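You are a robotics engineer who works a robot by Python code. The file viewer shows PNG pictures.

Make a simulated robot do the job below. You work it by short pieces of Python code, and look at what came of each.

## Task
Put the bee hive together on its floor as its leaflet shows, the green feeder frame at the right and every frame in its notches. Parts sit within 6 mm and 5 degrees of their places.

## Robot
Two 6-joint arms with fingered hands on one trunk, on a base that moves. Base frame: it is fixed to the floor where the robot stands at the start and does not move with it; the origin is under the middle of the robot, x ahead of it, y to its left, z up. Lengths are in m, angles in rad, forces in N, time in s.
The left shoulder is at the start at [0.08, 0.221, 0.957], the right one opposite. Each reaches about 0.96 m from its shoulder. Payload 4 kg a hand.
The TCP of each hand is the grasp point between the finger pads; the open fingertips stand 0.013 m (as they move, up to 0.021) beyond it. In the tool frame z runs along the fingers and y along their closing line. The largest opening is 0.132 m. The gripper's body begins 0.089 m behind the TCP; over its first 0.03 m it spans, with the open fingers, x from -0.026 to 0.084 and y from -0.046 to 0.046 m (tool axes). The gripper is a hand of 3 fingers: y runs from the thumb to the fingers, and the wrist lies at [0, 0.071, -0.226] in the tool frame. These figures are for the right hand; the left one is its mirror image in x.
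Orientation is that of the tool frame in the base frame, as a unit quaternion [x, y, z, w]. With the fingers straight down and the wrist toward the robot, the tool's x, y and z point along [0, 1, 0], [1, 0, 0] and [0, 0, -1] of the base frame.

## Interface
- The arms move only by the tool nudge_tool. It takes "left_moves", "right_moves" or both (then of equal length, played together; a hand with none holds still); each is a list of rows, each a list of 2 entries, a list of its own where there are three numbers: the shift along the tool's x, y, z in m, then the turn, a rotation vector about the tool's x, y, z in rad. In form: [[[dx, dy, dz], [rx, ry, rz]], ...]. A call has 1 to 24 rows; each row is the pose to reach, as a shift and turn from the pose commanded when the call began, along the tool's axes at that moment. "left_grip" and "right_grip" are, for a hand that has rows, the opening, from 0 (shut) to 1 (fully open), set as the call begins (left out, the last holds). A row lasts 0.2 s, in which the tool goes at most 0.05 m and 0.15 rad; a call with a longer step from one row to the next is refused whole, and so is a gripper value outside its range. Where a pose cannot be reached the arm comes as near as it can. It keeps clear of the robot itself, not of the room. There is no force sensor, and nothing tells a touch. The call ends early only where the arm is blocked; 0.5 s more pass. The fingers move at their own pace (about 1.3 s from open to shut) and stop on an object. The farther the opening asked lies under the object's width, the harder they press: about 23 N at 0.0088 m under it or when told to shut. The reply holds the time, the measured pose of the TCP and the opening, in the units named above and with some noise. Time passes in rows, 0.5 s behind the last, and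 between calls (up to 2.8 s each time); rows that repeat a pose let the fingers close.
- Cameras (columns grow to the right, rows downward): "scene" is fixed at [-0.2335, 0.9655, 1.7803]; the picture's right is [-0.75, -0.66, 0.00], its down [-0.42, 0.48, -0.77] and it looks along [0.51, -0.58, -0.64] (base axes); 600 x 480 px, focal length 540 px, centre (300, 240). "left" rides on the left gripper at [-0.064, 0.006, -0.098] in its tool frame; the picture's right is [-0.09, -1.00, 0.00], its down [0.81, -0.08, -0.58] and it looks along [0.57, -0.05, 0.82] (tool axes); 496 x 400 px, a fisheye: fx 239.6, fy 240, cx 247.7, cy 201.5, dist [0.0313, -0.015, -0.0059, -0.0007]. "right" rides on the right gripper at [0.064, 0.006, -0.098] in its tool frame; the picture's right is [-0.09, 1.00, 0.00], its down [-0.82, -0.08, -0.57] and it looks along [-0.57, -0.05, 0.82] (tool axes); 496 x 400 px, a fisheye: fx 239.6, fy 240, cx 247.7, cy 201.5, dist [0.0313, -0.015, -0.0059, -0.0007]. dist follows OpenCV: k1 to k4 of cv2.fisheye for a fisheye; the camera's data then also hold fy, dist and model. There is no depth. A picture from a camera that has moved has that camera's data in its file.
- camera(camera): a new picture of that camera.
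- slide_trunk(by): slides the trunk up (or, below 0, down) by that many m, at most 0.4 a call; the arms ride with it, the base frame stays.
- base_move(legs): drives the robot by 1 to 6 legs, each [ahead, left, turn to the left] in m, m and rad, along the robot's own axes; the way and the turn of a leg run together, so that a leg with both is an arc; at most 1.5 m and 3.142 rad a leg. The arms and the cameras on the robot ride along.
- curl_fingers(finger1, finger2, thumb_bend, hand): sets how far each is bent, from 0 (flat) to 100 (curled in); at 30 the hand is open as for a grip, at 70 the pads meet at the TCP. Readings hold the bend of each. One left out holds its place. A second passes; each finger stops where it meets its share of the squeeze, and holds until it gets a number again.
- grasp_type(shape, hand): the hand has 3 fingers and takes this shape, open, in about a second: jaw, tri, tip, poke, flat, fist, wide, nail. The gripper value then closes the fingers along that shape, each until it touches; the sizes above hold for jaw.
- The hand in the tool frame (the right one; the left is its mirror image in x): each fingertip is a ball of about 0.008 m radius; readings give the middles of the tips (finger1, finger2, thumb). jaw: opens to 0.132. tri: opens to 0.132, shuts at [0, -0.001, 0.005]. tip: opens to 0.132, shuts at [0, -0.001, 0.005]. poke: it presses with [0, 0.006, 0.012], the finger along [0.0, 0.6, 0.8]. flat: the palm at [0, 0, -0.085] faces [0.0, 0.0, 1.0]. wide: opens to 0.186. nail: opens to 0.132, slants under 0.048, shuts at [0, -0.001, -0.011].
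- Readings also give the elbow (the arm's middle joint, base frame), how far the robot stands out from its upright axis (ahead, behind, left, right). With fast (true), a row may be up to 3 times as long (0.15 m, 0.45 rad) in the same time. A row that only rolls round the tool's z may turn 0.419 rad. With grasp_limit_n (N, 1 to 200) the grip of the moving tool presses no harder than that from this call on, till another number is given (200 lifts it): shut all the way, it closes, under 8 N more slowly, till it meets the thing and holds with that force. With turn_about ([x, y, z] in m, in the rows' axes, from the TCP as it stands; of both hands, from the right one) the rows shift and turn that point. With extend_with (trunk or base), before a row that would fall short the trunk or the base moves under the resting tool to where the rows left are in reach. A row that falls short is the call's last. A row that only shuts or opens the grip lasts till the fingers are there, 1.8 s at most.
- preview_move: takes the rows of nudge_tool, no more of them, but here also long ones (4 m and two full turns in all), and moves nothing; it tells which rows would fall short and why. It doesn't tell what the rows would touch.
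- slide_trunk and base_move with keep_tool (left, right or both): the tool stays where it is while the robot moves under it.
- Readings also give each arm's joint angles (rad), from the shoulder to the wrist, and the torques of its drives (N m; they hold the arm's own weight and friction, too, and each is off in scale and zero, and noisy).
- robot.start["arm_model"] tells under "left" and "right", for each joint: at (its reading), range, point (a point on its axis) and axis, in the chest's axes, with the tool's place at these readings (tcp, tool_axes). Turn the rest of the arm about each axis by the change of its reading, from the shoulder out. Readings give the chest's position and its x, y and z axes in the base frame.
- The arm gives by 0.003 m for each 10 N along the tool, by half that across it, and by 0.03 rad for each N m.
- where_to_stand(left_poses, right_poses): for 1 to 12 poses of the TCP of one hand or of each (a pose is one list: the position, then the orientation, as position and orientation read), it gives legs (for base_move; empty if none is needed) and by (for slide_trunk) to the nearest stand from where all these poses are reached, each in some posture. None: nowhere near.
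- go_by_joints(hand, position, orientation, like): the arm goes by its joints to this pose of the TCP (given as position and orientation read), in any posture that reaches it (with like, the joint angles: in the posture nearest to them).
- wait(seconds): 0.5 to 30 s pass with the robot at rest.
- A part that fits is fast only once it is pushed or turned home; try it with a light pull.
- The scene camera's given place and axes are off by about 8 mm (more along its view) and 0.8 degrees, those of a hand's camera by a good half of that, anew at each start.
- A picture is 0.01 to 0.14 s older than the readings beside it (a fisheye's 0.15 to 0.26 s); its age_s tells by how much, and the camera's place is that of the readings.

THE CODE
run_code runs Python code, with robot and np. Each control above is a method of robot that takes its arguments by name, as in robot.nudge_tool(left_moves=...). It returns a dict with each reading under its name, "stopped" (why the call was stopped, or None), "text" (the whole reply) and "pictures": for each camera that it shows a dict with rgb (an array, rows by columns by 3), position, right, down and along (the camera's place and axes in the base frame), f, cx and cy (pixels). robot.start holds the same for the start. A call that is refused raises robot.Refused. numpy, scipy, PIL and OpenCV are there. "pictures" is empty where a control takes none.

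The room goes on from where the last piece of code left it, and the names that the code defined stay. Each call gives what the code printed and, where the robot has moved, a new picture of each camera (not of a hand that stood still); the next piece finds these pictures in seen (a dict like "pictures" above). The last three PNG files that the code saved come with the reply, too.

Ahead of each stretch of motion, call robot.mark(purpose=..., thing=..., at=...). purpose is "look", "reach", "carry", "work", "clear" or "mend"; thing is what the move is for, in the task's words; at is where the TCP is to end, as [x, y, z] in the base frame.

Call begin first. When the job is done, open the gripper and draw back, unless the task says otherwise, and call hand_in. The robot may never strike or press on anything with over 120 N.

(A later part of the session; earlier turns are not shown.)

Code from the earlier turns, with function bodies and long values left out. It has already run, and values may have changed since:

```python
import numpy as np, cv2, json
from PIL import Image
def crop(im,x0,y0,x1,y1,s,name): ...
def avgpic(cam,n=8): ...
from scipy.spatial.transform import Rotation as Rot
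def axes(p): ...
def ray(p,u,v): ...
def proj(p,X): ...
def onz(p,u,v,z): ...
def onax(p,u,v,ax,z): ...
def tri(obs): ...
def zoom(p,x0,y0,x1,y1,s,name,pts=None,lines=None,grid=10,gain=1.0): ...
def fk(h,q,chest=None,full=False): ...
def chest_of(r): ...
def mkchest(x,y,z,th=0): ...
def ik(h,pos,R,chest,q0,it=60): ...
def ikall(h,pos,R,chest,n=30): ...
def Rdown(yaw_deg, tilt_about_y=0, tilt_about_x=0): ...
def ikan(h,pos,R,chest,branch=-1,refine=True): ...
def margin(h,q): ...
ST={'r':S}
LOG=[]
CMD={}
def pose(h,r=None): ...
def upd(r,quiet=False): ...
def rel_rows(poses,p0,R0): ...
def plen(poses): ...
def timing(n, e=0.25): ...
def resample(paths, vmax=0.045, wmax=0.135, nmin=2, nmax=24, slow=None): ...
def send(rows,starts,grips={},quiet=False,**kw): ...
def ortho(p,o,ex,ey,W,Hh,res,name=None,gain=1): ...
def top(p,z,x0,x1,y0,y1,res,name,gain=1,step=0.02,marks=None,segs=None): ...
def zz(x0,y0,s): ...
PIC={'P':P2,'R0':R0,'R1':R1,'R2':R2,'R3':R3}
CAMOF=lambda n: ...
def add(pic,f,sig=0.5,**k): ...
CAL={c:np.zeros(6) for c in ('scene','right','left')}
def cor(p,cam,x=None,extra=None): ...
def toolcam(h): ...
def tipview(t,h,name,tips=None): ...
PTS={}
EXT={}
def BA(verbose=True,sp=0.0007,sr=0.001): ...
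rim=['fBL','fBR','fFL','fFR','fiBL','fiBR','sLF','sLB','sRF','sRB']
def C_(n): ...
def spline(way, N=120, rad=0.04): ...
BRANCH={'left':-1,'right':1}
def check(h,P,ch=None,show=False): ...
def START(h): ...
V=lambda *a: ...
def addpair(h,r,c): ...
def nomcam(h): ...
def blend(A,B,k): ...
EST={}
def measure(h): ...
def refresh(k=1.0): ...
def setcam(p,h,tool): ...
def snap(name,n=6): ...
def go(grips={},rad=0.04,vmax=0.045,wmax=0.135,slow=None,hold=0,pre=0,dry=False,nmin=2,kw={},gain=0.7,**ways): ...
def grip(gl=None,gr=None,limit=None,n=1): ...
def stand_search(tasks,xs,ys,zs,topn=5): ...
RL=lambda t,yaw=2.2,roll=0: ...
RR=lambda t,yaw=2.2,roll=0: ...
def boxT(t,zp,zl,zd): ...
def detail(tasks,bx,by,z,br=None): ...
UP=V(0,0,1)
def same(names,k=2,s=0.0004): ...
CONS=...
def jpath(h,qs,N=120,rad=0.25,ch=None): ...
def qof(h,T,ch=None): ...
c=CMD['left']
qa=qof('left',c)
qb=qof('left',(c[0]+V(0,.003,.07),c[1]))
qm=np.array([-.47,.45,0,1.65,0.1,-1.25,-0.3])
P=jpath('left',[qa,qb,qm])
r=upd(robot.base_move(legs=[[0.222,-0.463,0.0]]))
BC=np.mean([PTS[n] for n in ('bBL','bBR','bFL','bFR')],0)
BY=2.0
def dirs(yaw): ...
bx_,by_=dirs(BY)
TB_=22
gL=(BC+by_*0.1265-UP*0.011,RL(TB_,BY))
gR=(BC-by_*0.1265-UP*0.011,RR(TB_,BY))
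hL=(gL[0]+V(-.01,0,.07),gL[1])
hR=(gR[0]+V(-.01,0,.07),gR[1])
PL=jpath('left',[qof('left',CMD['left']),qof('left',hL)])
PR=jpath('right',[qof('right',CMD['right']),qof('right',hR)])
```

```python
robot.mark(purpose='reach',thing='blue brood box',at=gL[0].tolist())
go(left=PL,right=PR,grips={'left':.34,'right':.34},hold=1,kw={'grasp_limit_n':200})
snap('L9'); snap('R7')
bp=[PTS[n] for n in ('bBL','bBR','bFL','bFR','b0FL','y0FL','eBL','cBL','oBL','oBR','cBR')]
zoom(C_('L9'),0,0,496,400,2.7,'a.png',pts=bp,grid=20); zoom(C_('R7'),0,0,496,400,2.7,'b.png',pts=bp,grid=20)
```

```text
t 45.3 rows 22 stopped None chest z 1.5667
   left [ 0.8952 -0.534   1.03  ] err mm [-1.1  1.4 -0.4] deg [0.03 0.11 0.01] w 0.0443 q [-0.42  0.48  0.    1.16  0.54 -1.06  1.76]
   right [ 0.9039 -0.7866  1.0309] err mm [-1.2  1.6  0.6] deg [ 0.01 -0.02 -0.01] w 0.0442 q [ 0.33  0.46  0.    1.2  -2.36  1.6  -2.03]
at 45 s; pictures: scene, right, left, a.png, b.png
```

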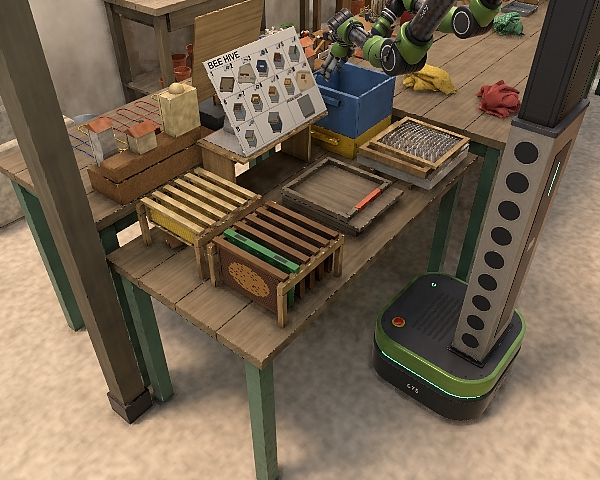

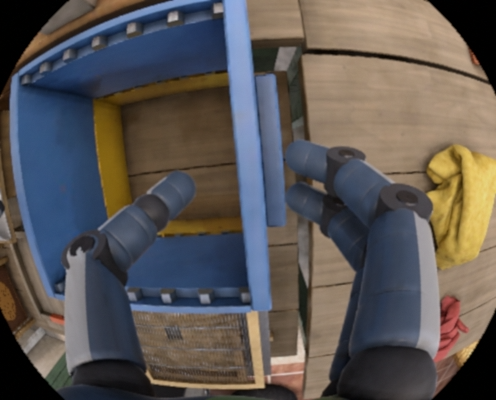

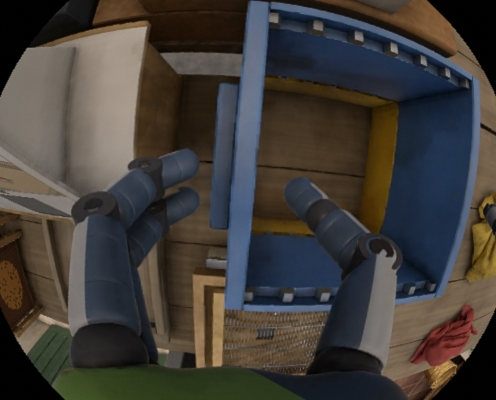

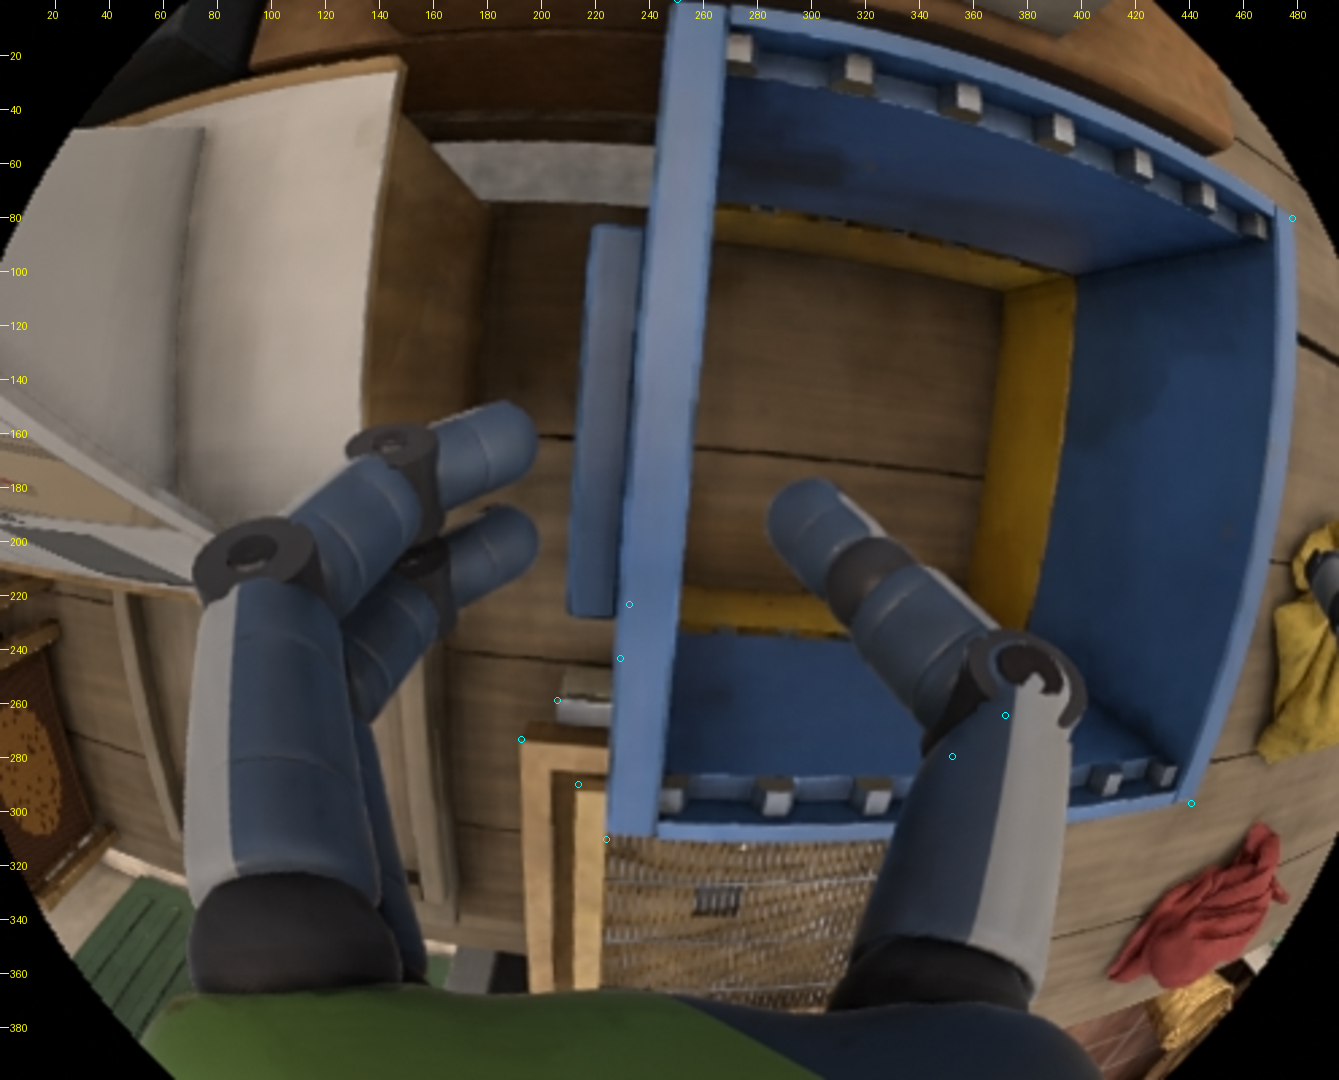

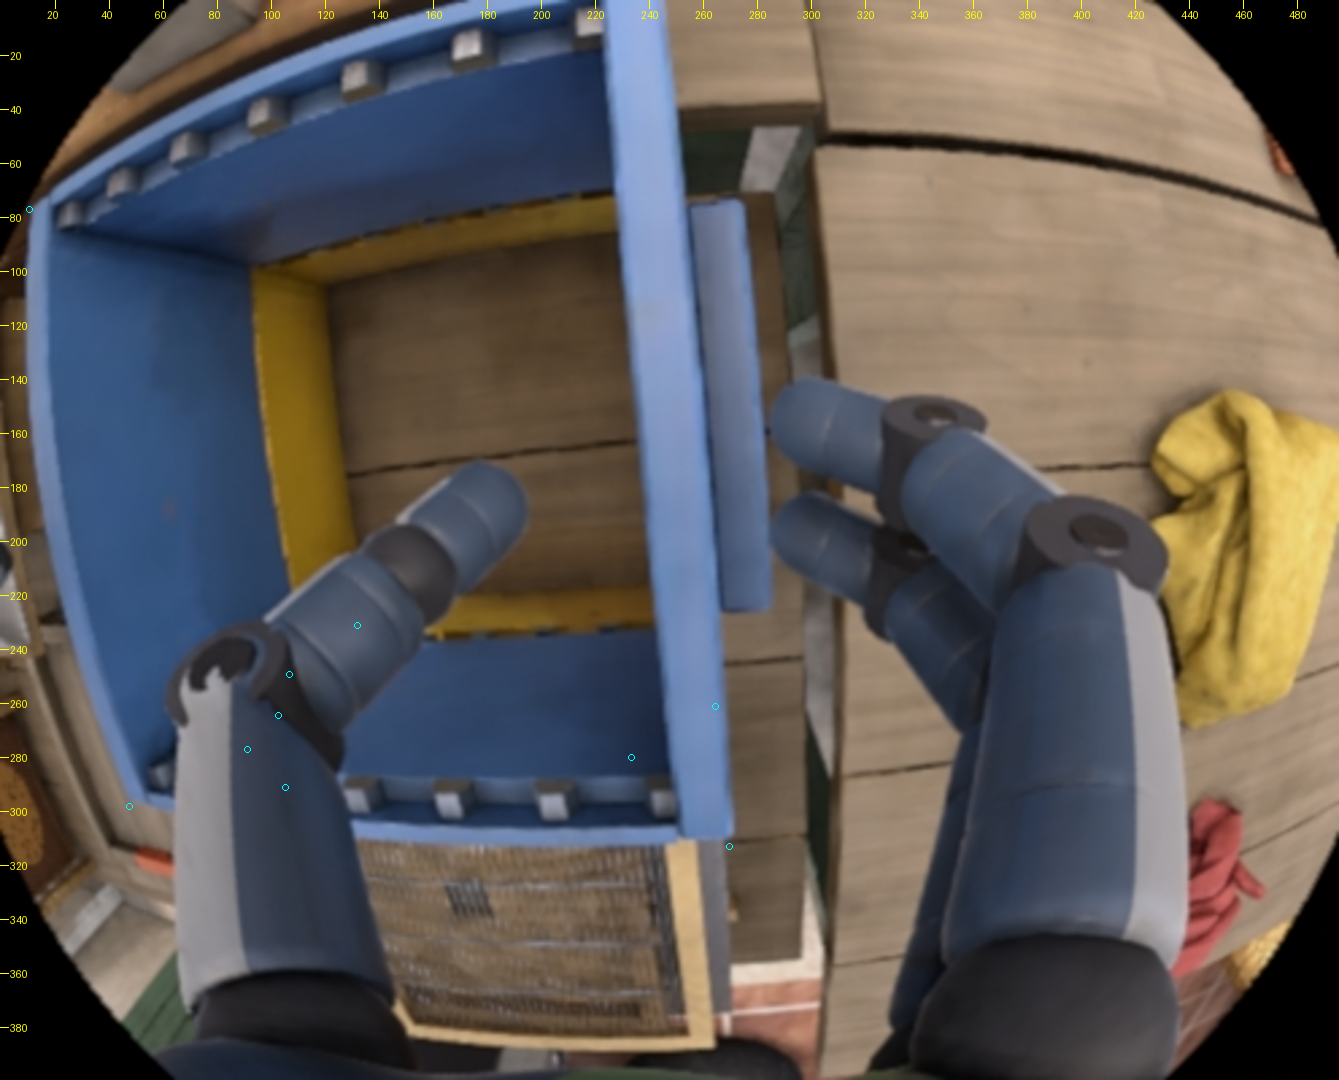

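```python
def multi(specs,name,vert=True):
    ims=[]
    for s in specs:
        zoom(*s[:6],'/tmp/z.png',**(s[6] if len(s)>6 else {})); ims.append(np.array(Image.open('/tmp/z.png')))
    if vert:
        W=max(i.shape[1] for i in ims); out=np.vstack([np.pad(i,((0,0),(0,W-i.shape[1]),(0,0))) for i in ims])
    else:
        Hh=max(i.shape[0] for i in ims); out=np.hstack([np.pad(i,((0,Hh-i.shape[0]),(0,0),(0,0))) for i in ims])
    Image.fromarray(out).save(name)
g_={'gain':1.25}
multi([(PIC['L9'],235,0,495,100,5,g_),(PIC['L9'],195,255,455,320,5,g_)],'a.png')
multi([(PIC['R7'],0,0,260,100,5,g_),(PIC['R7'],30,255,290,320,5,g_)],'b.png')
zoom(PIC['P4'],340,105,480,200,9,'c.png',gain=1.1)
```

```text
at 45 s; pictures: z.png, b.png, c.png
```

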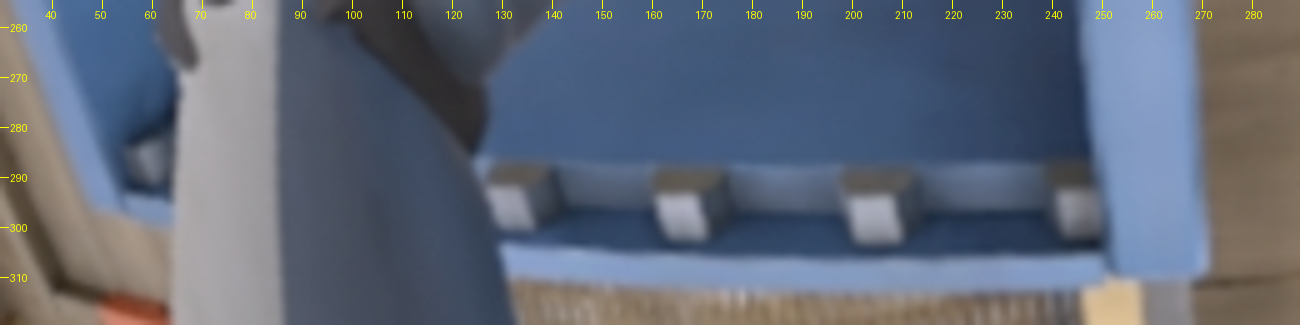

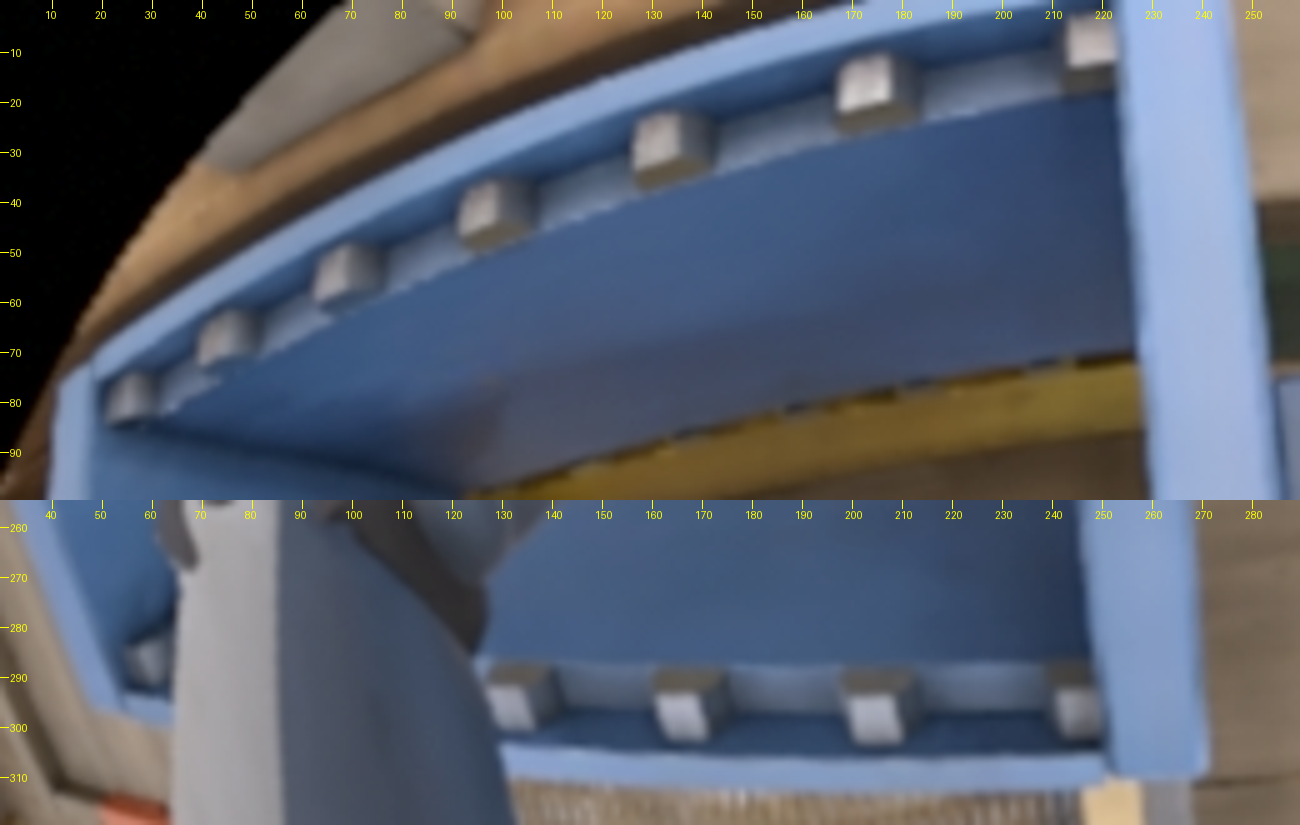

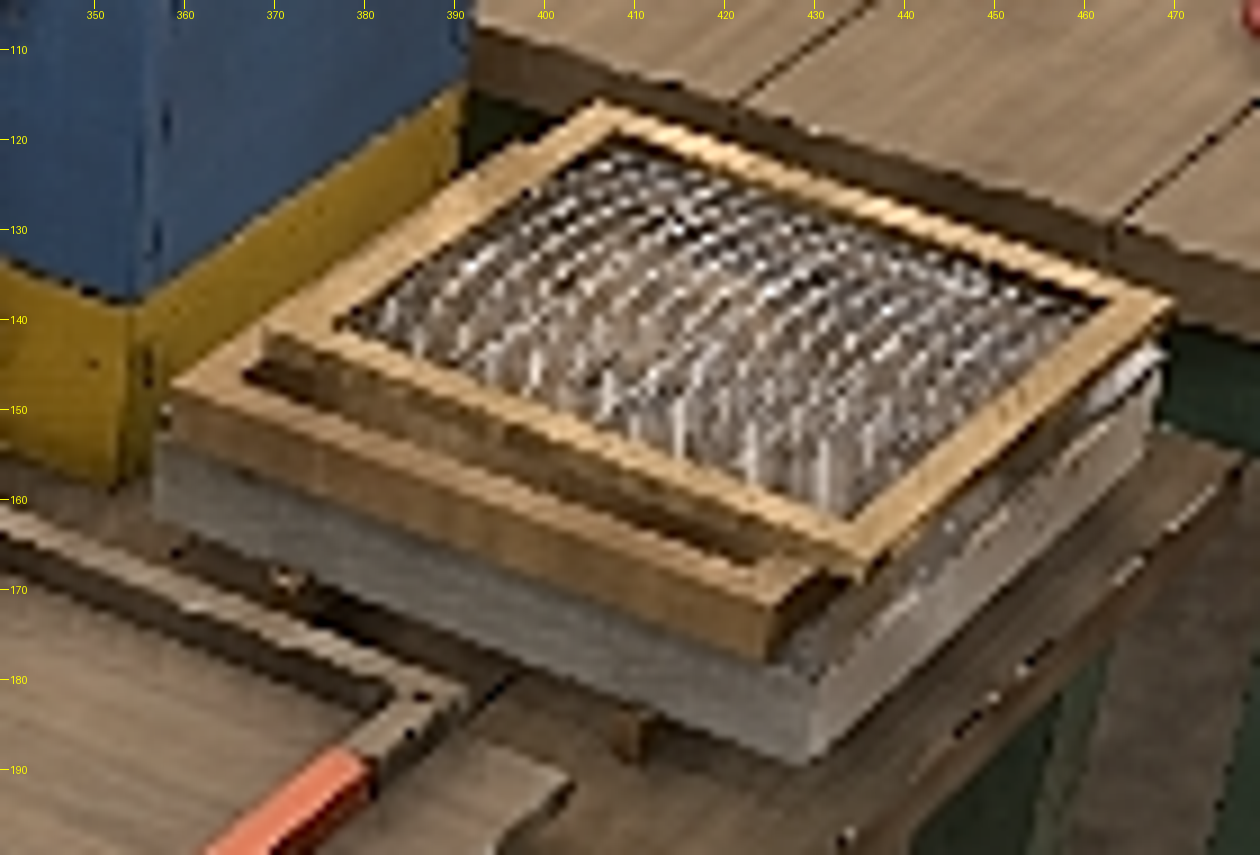

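View /workdir/runs/start0/a.png

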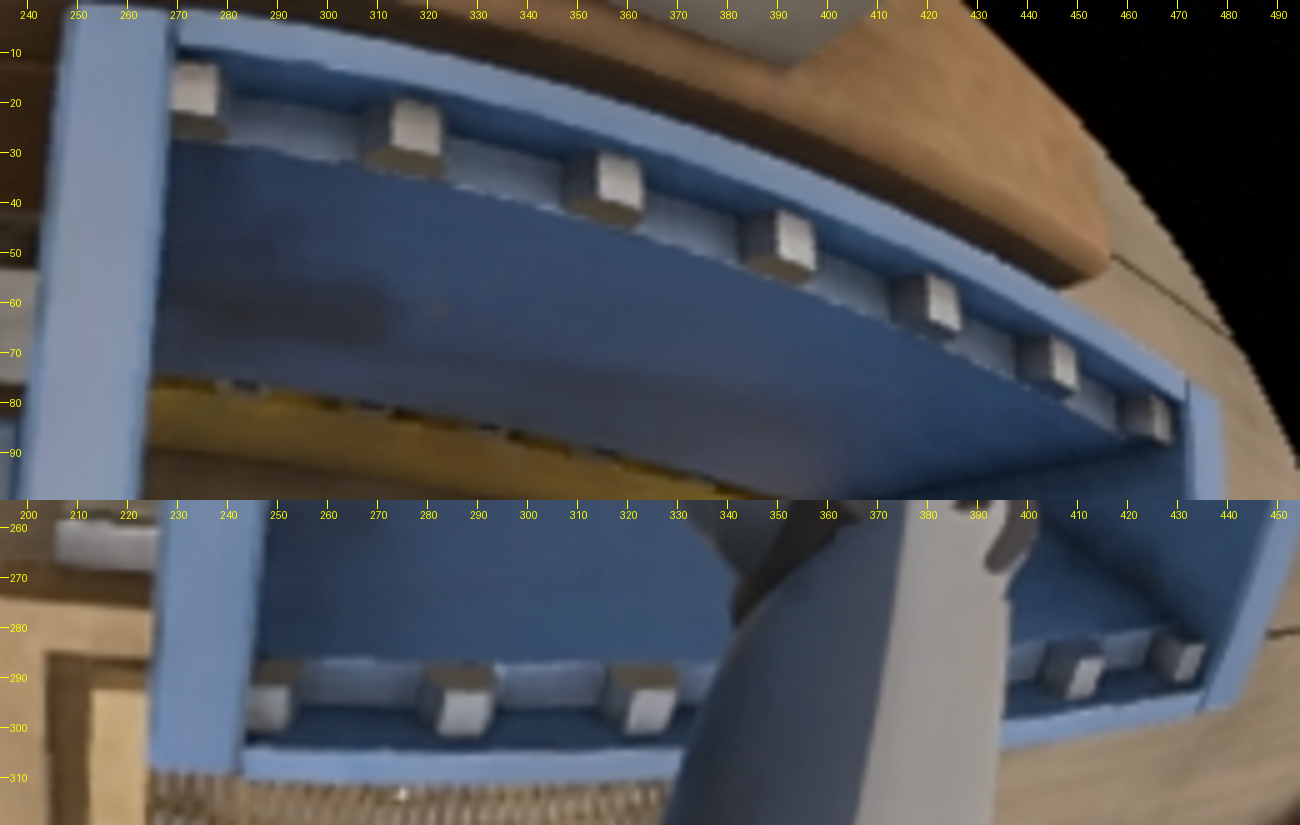

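```python
import io
def zoomim(*a,**k):
    zoom(*a[:6],'/tmp/z.bmp',**k); return np.array(Image.open('/tmp/z.bmp'))
def multi(specs,name,vert=True):
    ims=[zoomim(*s[:6],**(s[6] if len(s)>6 else {})) for s in specs]
    if vert:
        W=max(i.shape[1] for i in ims); out=np.vstack([np.pad(i,((0,0),(0,W-i.shape[1]),(0,0))) for i in ims])
    else:
        Hh=max(i.shape[0] for i in ims); out=np.hstack([np.pad(i,((0,Hh-i.shape[0]),(0,0),(0,0))) for i in ims])
    Image.fromarray(out).save(name)
add('L9',zz(235,0,5),0.5,bBL=(63,4),bBR=(1221,400),kb0=(196,87),kb1=(415,123),kb2=(619,176),kb3=(795,236),kb4=(942,300),kb5=(1062,360),kb6=(1158,414),kb3a=(737,257),kb3b=(813,287))
add('L9',zz(195,155,5),0.5,bFL=(147,770),bFR=(1238,706),kf0=(268,710),kf6=(1188,661),kf5=(1085,677))
add('R7',zz(0,0,5),0.5,bBL=(60,384),kb0=(121,397),kb1=(214,336),kb2=(334,270),kb3=(481,207),kb4=(657,141),kb5=(863,81),kb6=(1092,40),kb3a=(468,255),kb3b=(540,225))
add('R7',zz(30,155,5),0.5,bFL=(90,709),bFR=(1211,772),kf0=(140,660),kf5=(873,720),kf6=(1078,715))
add('P',zz(340,105,9),0.6,eBR=(603,96),eFR=(1178,300),eFL=(862,560),eiBR=(620,130),eiFR=(1117,297),eiFL=(848,520),cFL=(770,606),o0FL=(806,768))
add('R4',zz(195,110,6),0.5,eBR=(933,148),eiBR=(908,223))
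add('L9',zz(0,0,2.7),0.6,cBL=(521,737),eBL=(573,789),ciBL=(552,770),oBL=(557,699))
add('R7',zz(0,0,2.7),0.6,eFR=(716,1047),eiFR=(690,1035))
CONS+=[same(['eBL','eBR','eiBR','eiFR']),same(['kb%d'%i for i in range(7)]+['kf0','kf5','kf6'])]
BA(False)
print(CAL); print({k:EXT[k] for k in ('L9','R7','R4','R3')})
BC=np.mean([PTS[n] for n in ('bBL','bBR','bFL','bFR')],0)
def rect(names):
    BLp,BRp,FLp,FRp=[PTS[n] if isinstance(n,str) else n for n in names]; ex=(BLp+BRp-FLp-FRp)/2; ey=(BLp+FLp-BRp-FRp)/2
    return (BLp+BRp+FLp+FRp)/4,np.degrees((np.arctan2(ex[1],ex[0])+np.arctan2(-ey[0],ey[1]))/2),np.linalg.norm(ex),np.linalg.norm(ey)
print(rect(['bBL','bBR','bFL','bFR']),rect(['fBL','fBR','fFL','fFR']),rect(['eBL','eBR','eFL','eFR']),rect(['eiBL','eiBR','eiFL','eiFR']),sep='\n')
BC,BY,_,_=rect(['bBL','bBR','bFL','bFR']); bx_,by_=dirs(BY); Mb=np.array([bx_,by_,UP])
for n in sorted(PTS):
    if n[0]=='k' or n in('b0FL','y0FL'): print(n,Mb@(PTS[n]-BC))
print('wall inner',Mb@(onz(C_('L9'),*zz(195,155,5)(240,774),BC[2])-BC),Mb@(onz(C_('R7'),*zz(30,155,5)(1108,778),BC[2])-BC),'end wall inner',Mb@(onz(C_('L9'),*zz(195,155,5)(460,748),BC[2])-BC))
for a,b in [(436,690),(494,690),(440,736),(487,736)]: print('tooth',Mb@(onz(C_('L9'),*zz(195,155,5)(a,b),PTS['kb1'][2])-BC))
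for n in ('cBL','cBR','cFL','ciBL','oBL','oBR','oFL','o0FL'): print(n,PTS[n])
```

```text
{'scene': array([-0.0012, -0.0006, -0.0274,  0.006 ,  0.01  ,  0.0038]), 'right': array([ 0.0021,  0.0025,  0.0045, -0.0016,  0.0043,  0.0009]), 'left': array([ 0.0034,  0.0009, -0.0057,  0.0001,  0.0025, -0.0003])}
{'L9': array([-0.0002, -0.0006, -0.0002,  0.0001, -0.0001, -0.0008]), 'R7': array([-0.0002,  0.0002,  0.0011,  0.    ,  0.0007,  0.0006]), 'R4': array([ 0.0002, -0.0012,  0.0004, -0.0008, -0.0005, -0.0002]), 'R3': array([ 0.0005,  0.0018, -0.0024,  0.0014, -0.0005, -0.0006])}
(array([ 0.9118, -0.6626,  0.9703]), np.float64(2.2150177773477093), np.float64(0.269409080151283), np.float64(0.2710747855160701))
(array([ 0.6567, -0.2737,  0.7839]), np.float64(1.9154909940721723), np.float64(0.27075700759162674), np.float64(0.27034980460205466))
(array([ 0.5642, -0.6555,  0.8307]), np.float64(1.949471927863528), np.float64(0.272273588194833), np.float64(0.2721282187865765))
(array([ 0.5646, -0.6562,  0.8308]), np.float64(2.2132312117999753), np.float64(0.23278727293075607), np.float64(0.2325310595800457))
b0FL [-0.1341  0.1359 -0.1564]
kb0 [ 0.1227  0.1128 -0.0053]
kb1 [ 0.1229  0.0759 -0.0052]
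kb2 [ 0.1229  0.0379 -0.0052]
kb3 [ 0.1223  0.0002 -0.0052]
kb3a [ 0.1177  0.0086 -0.0131]
kb3b [ 0.1171 -0.0091 -0.0123]
kb4 [ 0.1221 -0.0375 -0.0051]
kb5 [ 0.1225 -0.0753 -0.0051]
kb6 [ 0.1226 -0.1129 -0.0053]
kf0 [-0.1218  0.1136 -0.0052]
kf5 [-0.1226 -0.075  -0.0051]
kf6 [-0.1228 -0.1125 -0.0051]
y0FL [-0.1339  0.1331 -0.25  ]
wall inner [-0.1337  0.1181  0.    ] [-0.1342 -0.1169  0.    ] end wall inner [-0.1262  0.0774  0.    ]
tooth [-0.1165  0.0826 -0.0052]
tooth [-0.1163  0.0714 -0.0052]
tooth [-0.1273  0.0802 -0.0052]
tooth [-0.1273  0.071  -0.0052]
cBL [ 0.715  -0.4786  0.8183]
cBR [ 0.7231 -0.7517  0.8184]
cFL [ 0.4419 -0.4888  0.8184]
ciBL [ 0.696  -0.4984  0.8185]
oBL [ 0.7309 -0.4962  0.7926]
oBR [ 0.7425 -0.8022  0.7926]
oFL [ 0.4252 -0.5024  0.7926]
o0FL [ 0.4251 -0.5025  0.7508]
at 45 s; pictures: none, as the robot has not moved
```

```python
BOX0=(BC.copy(),BY)
gL=(BC+by_*0.126-UP*0.008-bx_*0.002,RL(TB_,BY)); gR=(BC-by_*0.126-UP*0.008-bx_*0.002,RR(TB_,BY))
go(left=[(gL[0]+UP*0.03,gL[1]),gL],right=[(gR[0]+UP*0.03,gR[1]),gR],vmax=0.022,rad=0.02,grips={'left':.27,'right':.27})
snap('L10'); snap('R8')
multi([(PIC['L10'],150,90,340,290,3.4,g_),(PIC['R8'],150,90,340,290,3.4,g_)],'a.png',False)
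print(ST['r']['left_joint torques'],ST['r']['right_joint torques'],LOG[-2]['left_joint torques'],LOG[-2]['right_joint torques'])
```

```text
t 46.5 rows 4 stopped None chest z 1.5687
   left [ 0.9061 -0.5354  0.9643] err mm [1.2 1.4 2.1] deg [ 0.06 -0.07 -0.19] w 0.0359 q [-0.42  0.56  0.    0.84  0.64 -0.86  1.58]
   right [ 0.915  -0.7875  0.9639] err mm [0.4 1.1 1.6] deg [-0.08 -0.07 -0.32] w 0.036 q [ 0.33  0.53  0.    0.89 -2.35  1.42 -2.2 ]
[-2.81, 27.44, 0.16, 6.37, 0.79, -0.17, -0.28] [-1.16, 18.7, -0.58, 4.84, -0.07, 0.46, 0.35] [-2.96, 28.97, -0.21, 8.03, 0.72, 0.05, -0.42] [-1.45, 21.24, -0.15, 6.85, 0.24, -0.1, 0.03]
at 47 s; pictures: scene, right, left, a.png
```

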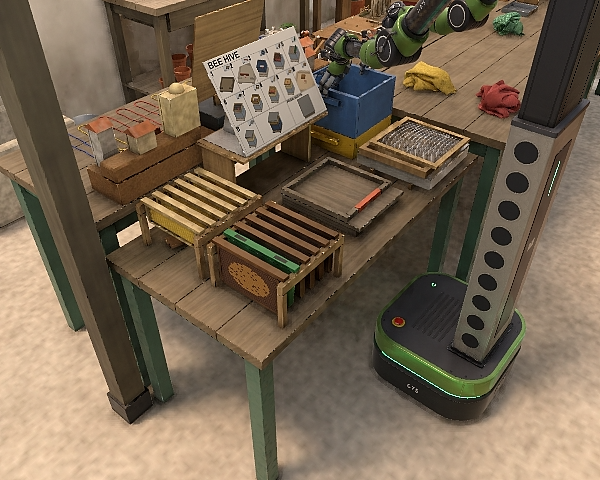

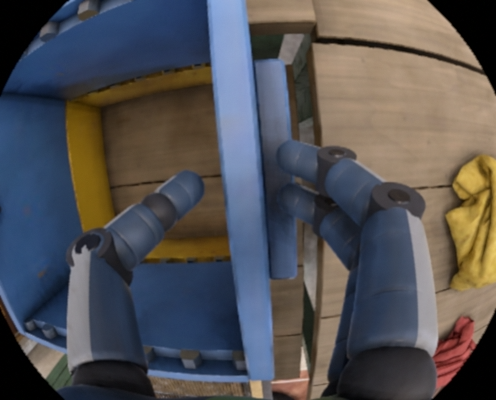

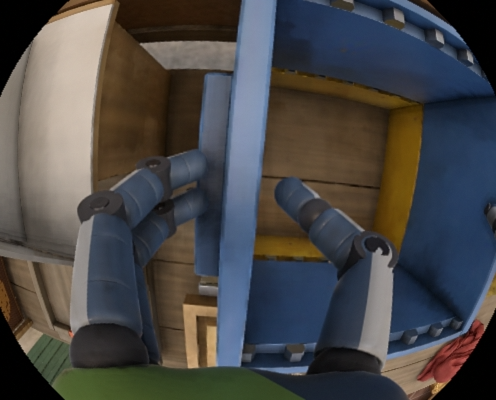

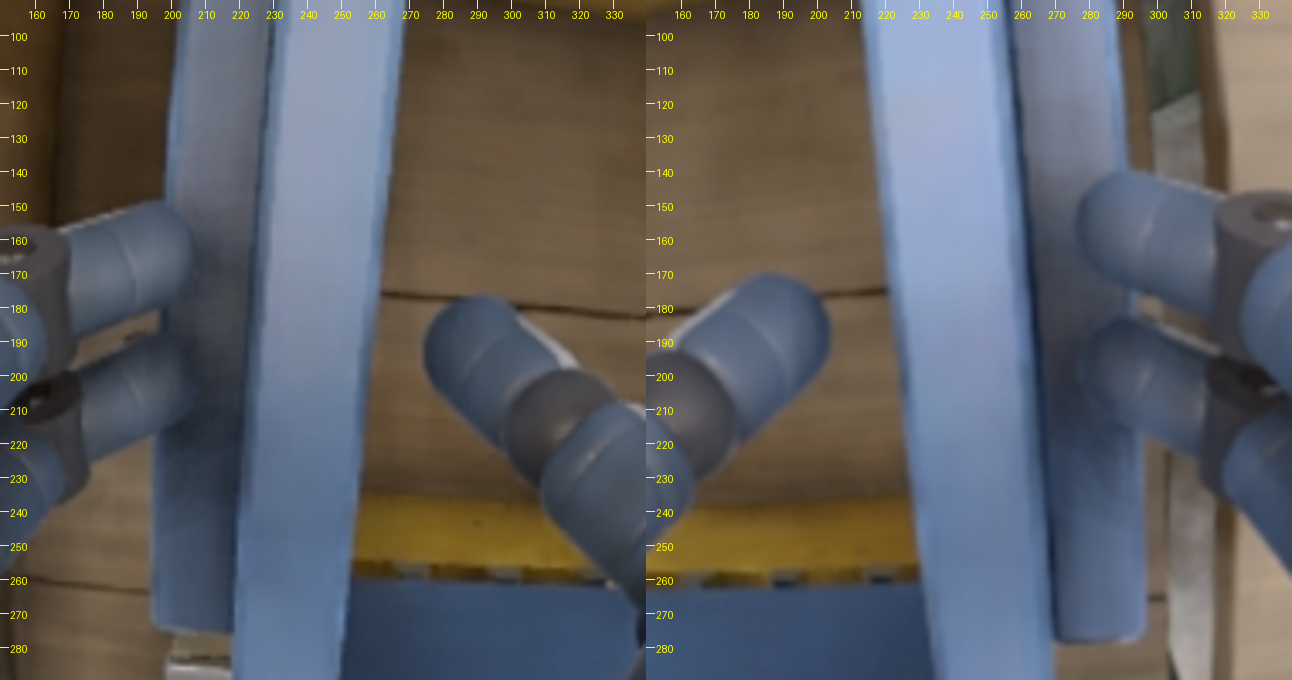

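```python
grip(gl=0,gr=0)
HOLD={}
def Rz(d): return Rot.from_euler('z',d,degrees=True).as_matrix()
def hold(c,yaw):
    # remember the object's pose in each hand
    for h in ('left','right'):
        p,R=EST[h]; HOLD[h]=(R.T@(c-p),R.T@Rz(yaw))
def objpose():
    L=[(EST[h][0]+EST[h][1]@HOLD[h][0],EST[h][1]@HOLD[h][1]) for h in HOLD]
    d=EST['left'][0]-EST['right'][0]; d0=HOLD['left'][1].T@(-HOLD['left'][0])-HOLD['right'][1].T@(-HOLD['right'][0])
    yaw=np.degrees(np.arctan2(d[1],d[0])-np.arctan2(d0[1],d0[0]))
    return (L[0][0]+L[1][0])/2,yaw
def carry(way,rad=0.04,now=None,**k):
    c0,y0=now or objpose(); W=[(c0,Rz(y0))]+[(np.array(w[0]),Rz(w[1]) if np.ndim(w[1])==0 else w[1]) for w in way]
    B=spline(W,rad=rad); out={}
    for h in ('left','right'):
        p,R=CMD[h]; out[h]=[(c+Rb@Rz(-y0)@(p-c0),Rb@Rz(-y0)@R) for c,Rb in B]
    r=go(**out,**k)
    if not k.get('dry'): print('  object',objpose())
    return r
hold(BC,BY); print(objpose())
FC,HY,_,_=rect(['fBL','fBR','fFL','fFR']); HX_,HY_=dirs(HY)
zc=BC[2]+0.045
wayb=[(V(BC[0]-.005,BC[1],zc),BY),(V(.64,-.665,zc),BY),(V(.648,FC[1]-.005,zc-.005),HY),(FC+UP*(0.156+0.02),HY)]
carry(wayb,rad=[0,.03,.13,.04,0],dry=True);
```

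```text
t 48.2 left [ 0.9067 -0.5358  0.965 ] w 0.0147 [[-0.0119, 0.0156, 0.0048], [0.0118, 0.0149, 0.0059], [-0.0002, -0.0182, 0.005]] [-5.18, 26.3, -0.27, 6.03, 0.93, -0.2, -0.3]
t 48.2 right [ 0.9144 -0.7882  0.9638] w 0.0155 [[0.0117, 0.0156, 0.0057], [-0.0125, 0.0166, 0.0051], [-0.0001, -0.0149, 0.0043]] [-2.23, 19.27, -0.26, 5.35, 0.34, 0.47, 0.2]
(array([ 0.9118, -0.6626,  0.9703]), np.float64(2.2150177773477093))
 check left min margin 0.29 at 14/17 lowest elbow [ 0.303  -0.2433  1.1912]
 check right min margin 0.16 at 15/17 lowest elbow [ 0.3015 -0.6847  1.1903]
rows 17 every row is in reach
at 48 s; pictures: scene, right, left
```

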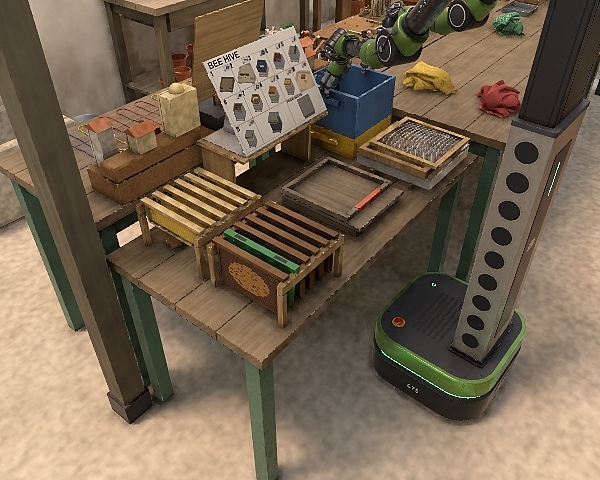

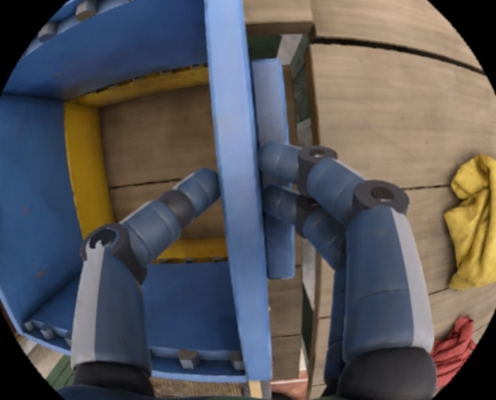

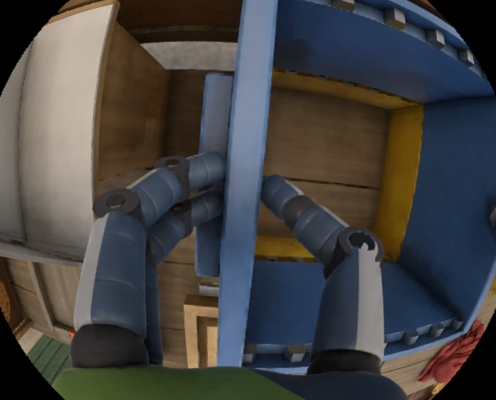

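```python
snap('L10'); snap('R8')
robot.mark(purpose='carry',thing='blue brood box',at=(FC+HY_*.126+UP*.148).tolist())
carry(wayb[:1],vmax=0.016)
snap('L11'); snap('R9'); snap('P5')
print(ST['r']['left_joint torques'],ST['r']['right_joint torques'],ST['r']['left_fingertips'],ST['r']['right_fingertips'])
def shift(a,b,u,v,w=14,s=10):
    A=cv2.cvtColor(a['rgb'],cv2.COLOR_RGB2GRAY).astype(np.float32); B=cv2.cvtColor(b['rgb'],cv2.COLOR_RGB2GRAY).astype(np.float32)
    u,v=int(u),int(v); x0,y0=max(u-w,0),max(v-w,0); X0,Y0=max(u-w-s,0),max(v-w-s,0)
    m=cv2.matchTemplate(B[Y0:v+w+s,X0:u+w+s],A[y0:v+w,x0:u+w],cv2.TM_CCOEFF_NORMED); j,i=np.unravel_index(m.argmax(),m.shape)
    sub=lambda a,b,c:0.5*(a-c)/(a-2*b+c)
    di=sub(*m[j,i-1:i+2]) if 0<i<m.shape[1]-1 else 0; dj=sub(*m[j-1:j+2,i]) if 0<j<m.shape[0]-1 else 0
    return np.array([X0+i+di-x0,Y0+j+dj-y0]).round(1),round(float(m.max()),2)
print([shift(PIC['L10'],PIC['L11'],u,v) for u,v in [(395,20),(294,352),(435,330)]],[shift(PIC['R8'],PIC['R9'],u,v) for u,v in [(88,15),(188,358),(45,330)]])
```

```text
t 49.5 rows 4 stopped None chest z 1.5674
   left [ 0.9007 -0.5365  1.0068] err mm [-0.  -0.7 -2. ] deg [ 0.17  0.14 -0.1 ] w 0.0149 q [-0.42  0.5   0.    1.07  0.56 -1.    1.72]
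   right [ 0.9102 -0.7881  1.0065] err mm [ 0.3 -0.3 -1.9] deg [-0.15  0.27  0.23] w 0.0155 q [ 0.33  0.48  0.    1.1  -2.37  1.54 -2.09]
  object (array([ 0.9064, -0.6629,  1.0126]), np.float64(2.5995983279460053))
[-5.69, 34.7, -0.18, 12.64, 1.15, 0.44, -0.55] [-1.59, 26.01, -0.32, 9.15, 1.24, 0.16, -0.3] [[-0.0121, 0.0138, 0.005], [0.0116, 0.0138, 0.0052], [-0.0003, -0.0144, 0.0044]] [[0.0127, 0.0149, 0.0052], [-0.012, 0.0149, 0.0054], [-0.0006, -0.0139, 0.003]]
[(array([-1.5, -0.1]), 0.97), (array([-0. ,  1.3]), 0.97), (array([0.5, 1.2]), 0.95)] [(array([1. , 0.2]), 0.98), (array([1.3, 0.9]), 0.97), (array([0.8, 1. ]), 0.98)]
at 49 s; pictures: scene, right, left
```

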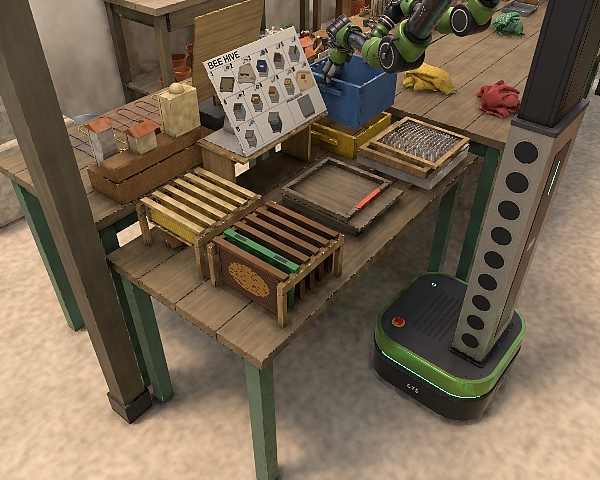

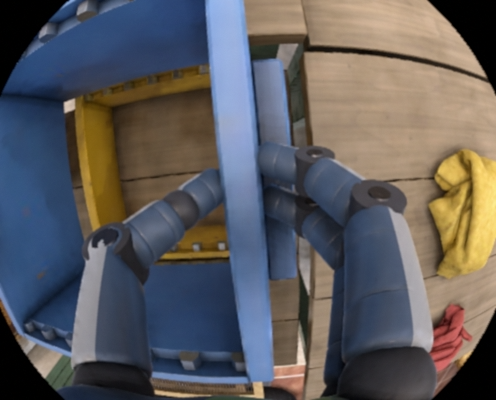

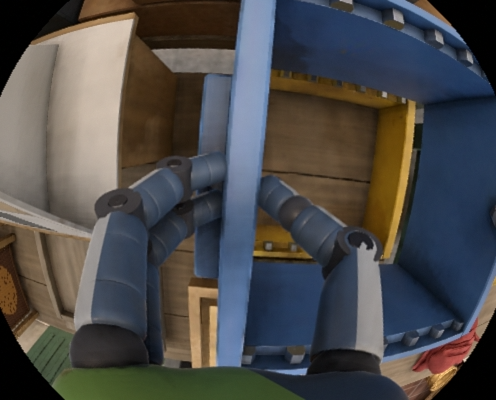

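```python
carry(wayb[1:],rad=[0,.13,.04,0],vmax=0.036,hold=1)
snap('L12'); snap('R10'); snap('P5')
print([shift(PIC['L10'],PIC['L12'],u,v) for u,v in [(395,20),(294,352),(435,330)]],[shift(PIC['R8'],PIC['R10'],u,v) for u,v in [(88,15),(188,358),(45,330)]])
fp=[PTS[n] for n in rim+['lFL','lFR']]
zoom(C_('L12'),150,0,496,380,3.2,'a.png',pts=fp,grid=20,gain=1.3); zoom(C_('R10'),0,0,346,390,3.2,'b.png',pts=fp,grid=20,gain=1.2)
zoom(C_('P5'),265,90,415,245,7,'c.png',pts=fp)
```

```text
t 54.2 rows 22 stopped None chest z 1.5669
   left [ 0.6507 -0.145   0.9528] err mm [-1.9  2.  -1.9] deg [0.05 0.07 0.3 ] w 0.0146 q [ 0.55 -0.2   0.    1.79  0.78 -1.66  0.95]
   right [ 0.6562 -0.3961  0.9555] err mm [-2.7  2.8  1.1] deg [-0.12  0.13  0.11] w 0.0156 q [-0.67 -0.1   0.    1.71 -2.71  0.95 -1.2 ]
  object (array([ 0.6547, -0.2711,  0.96  ]), np.float64(1.7196045029388156))
[(array([-1.4,  0.4]), 0.95), (array([-2.2,  0.2]), 0.84), (array([-0.2,  2. ]), 0.91)] [(array([ 3.2, -1. ]), 0.97), (array([ 0.8, -1. ]), 0.93), (array([ 0.8, -2. ]), 0.97)]
at 54 s; pictures: scene, right, left, a.png, b.png, c.png
```

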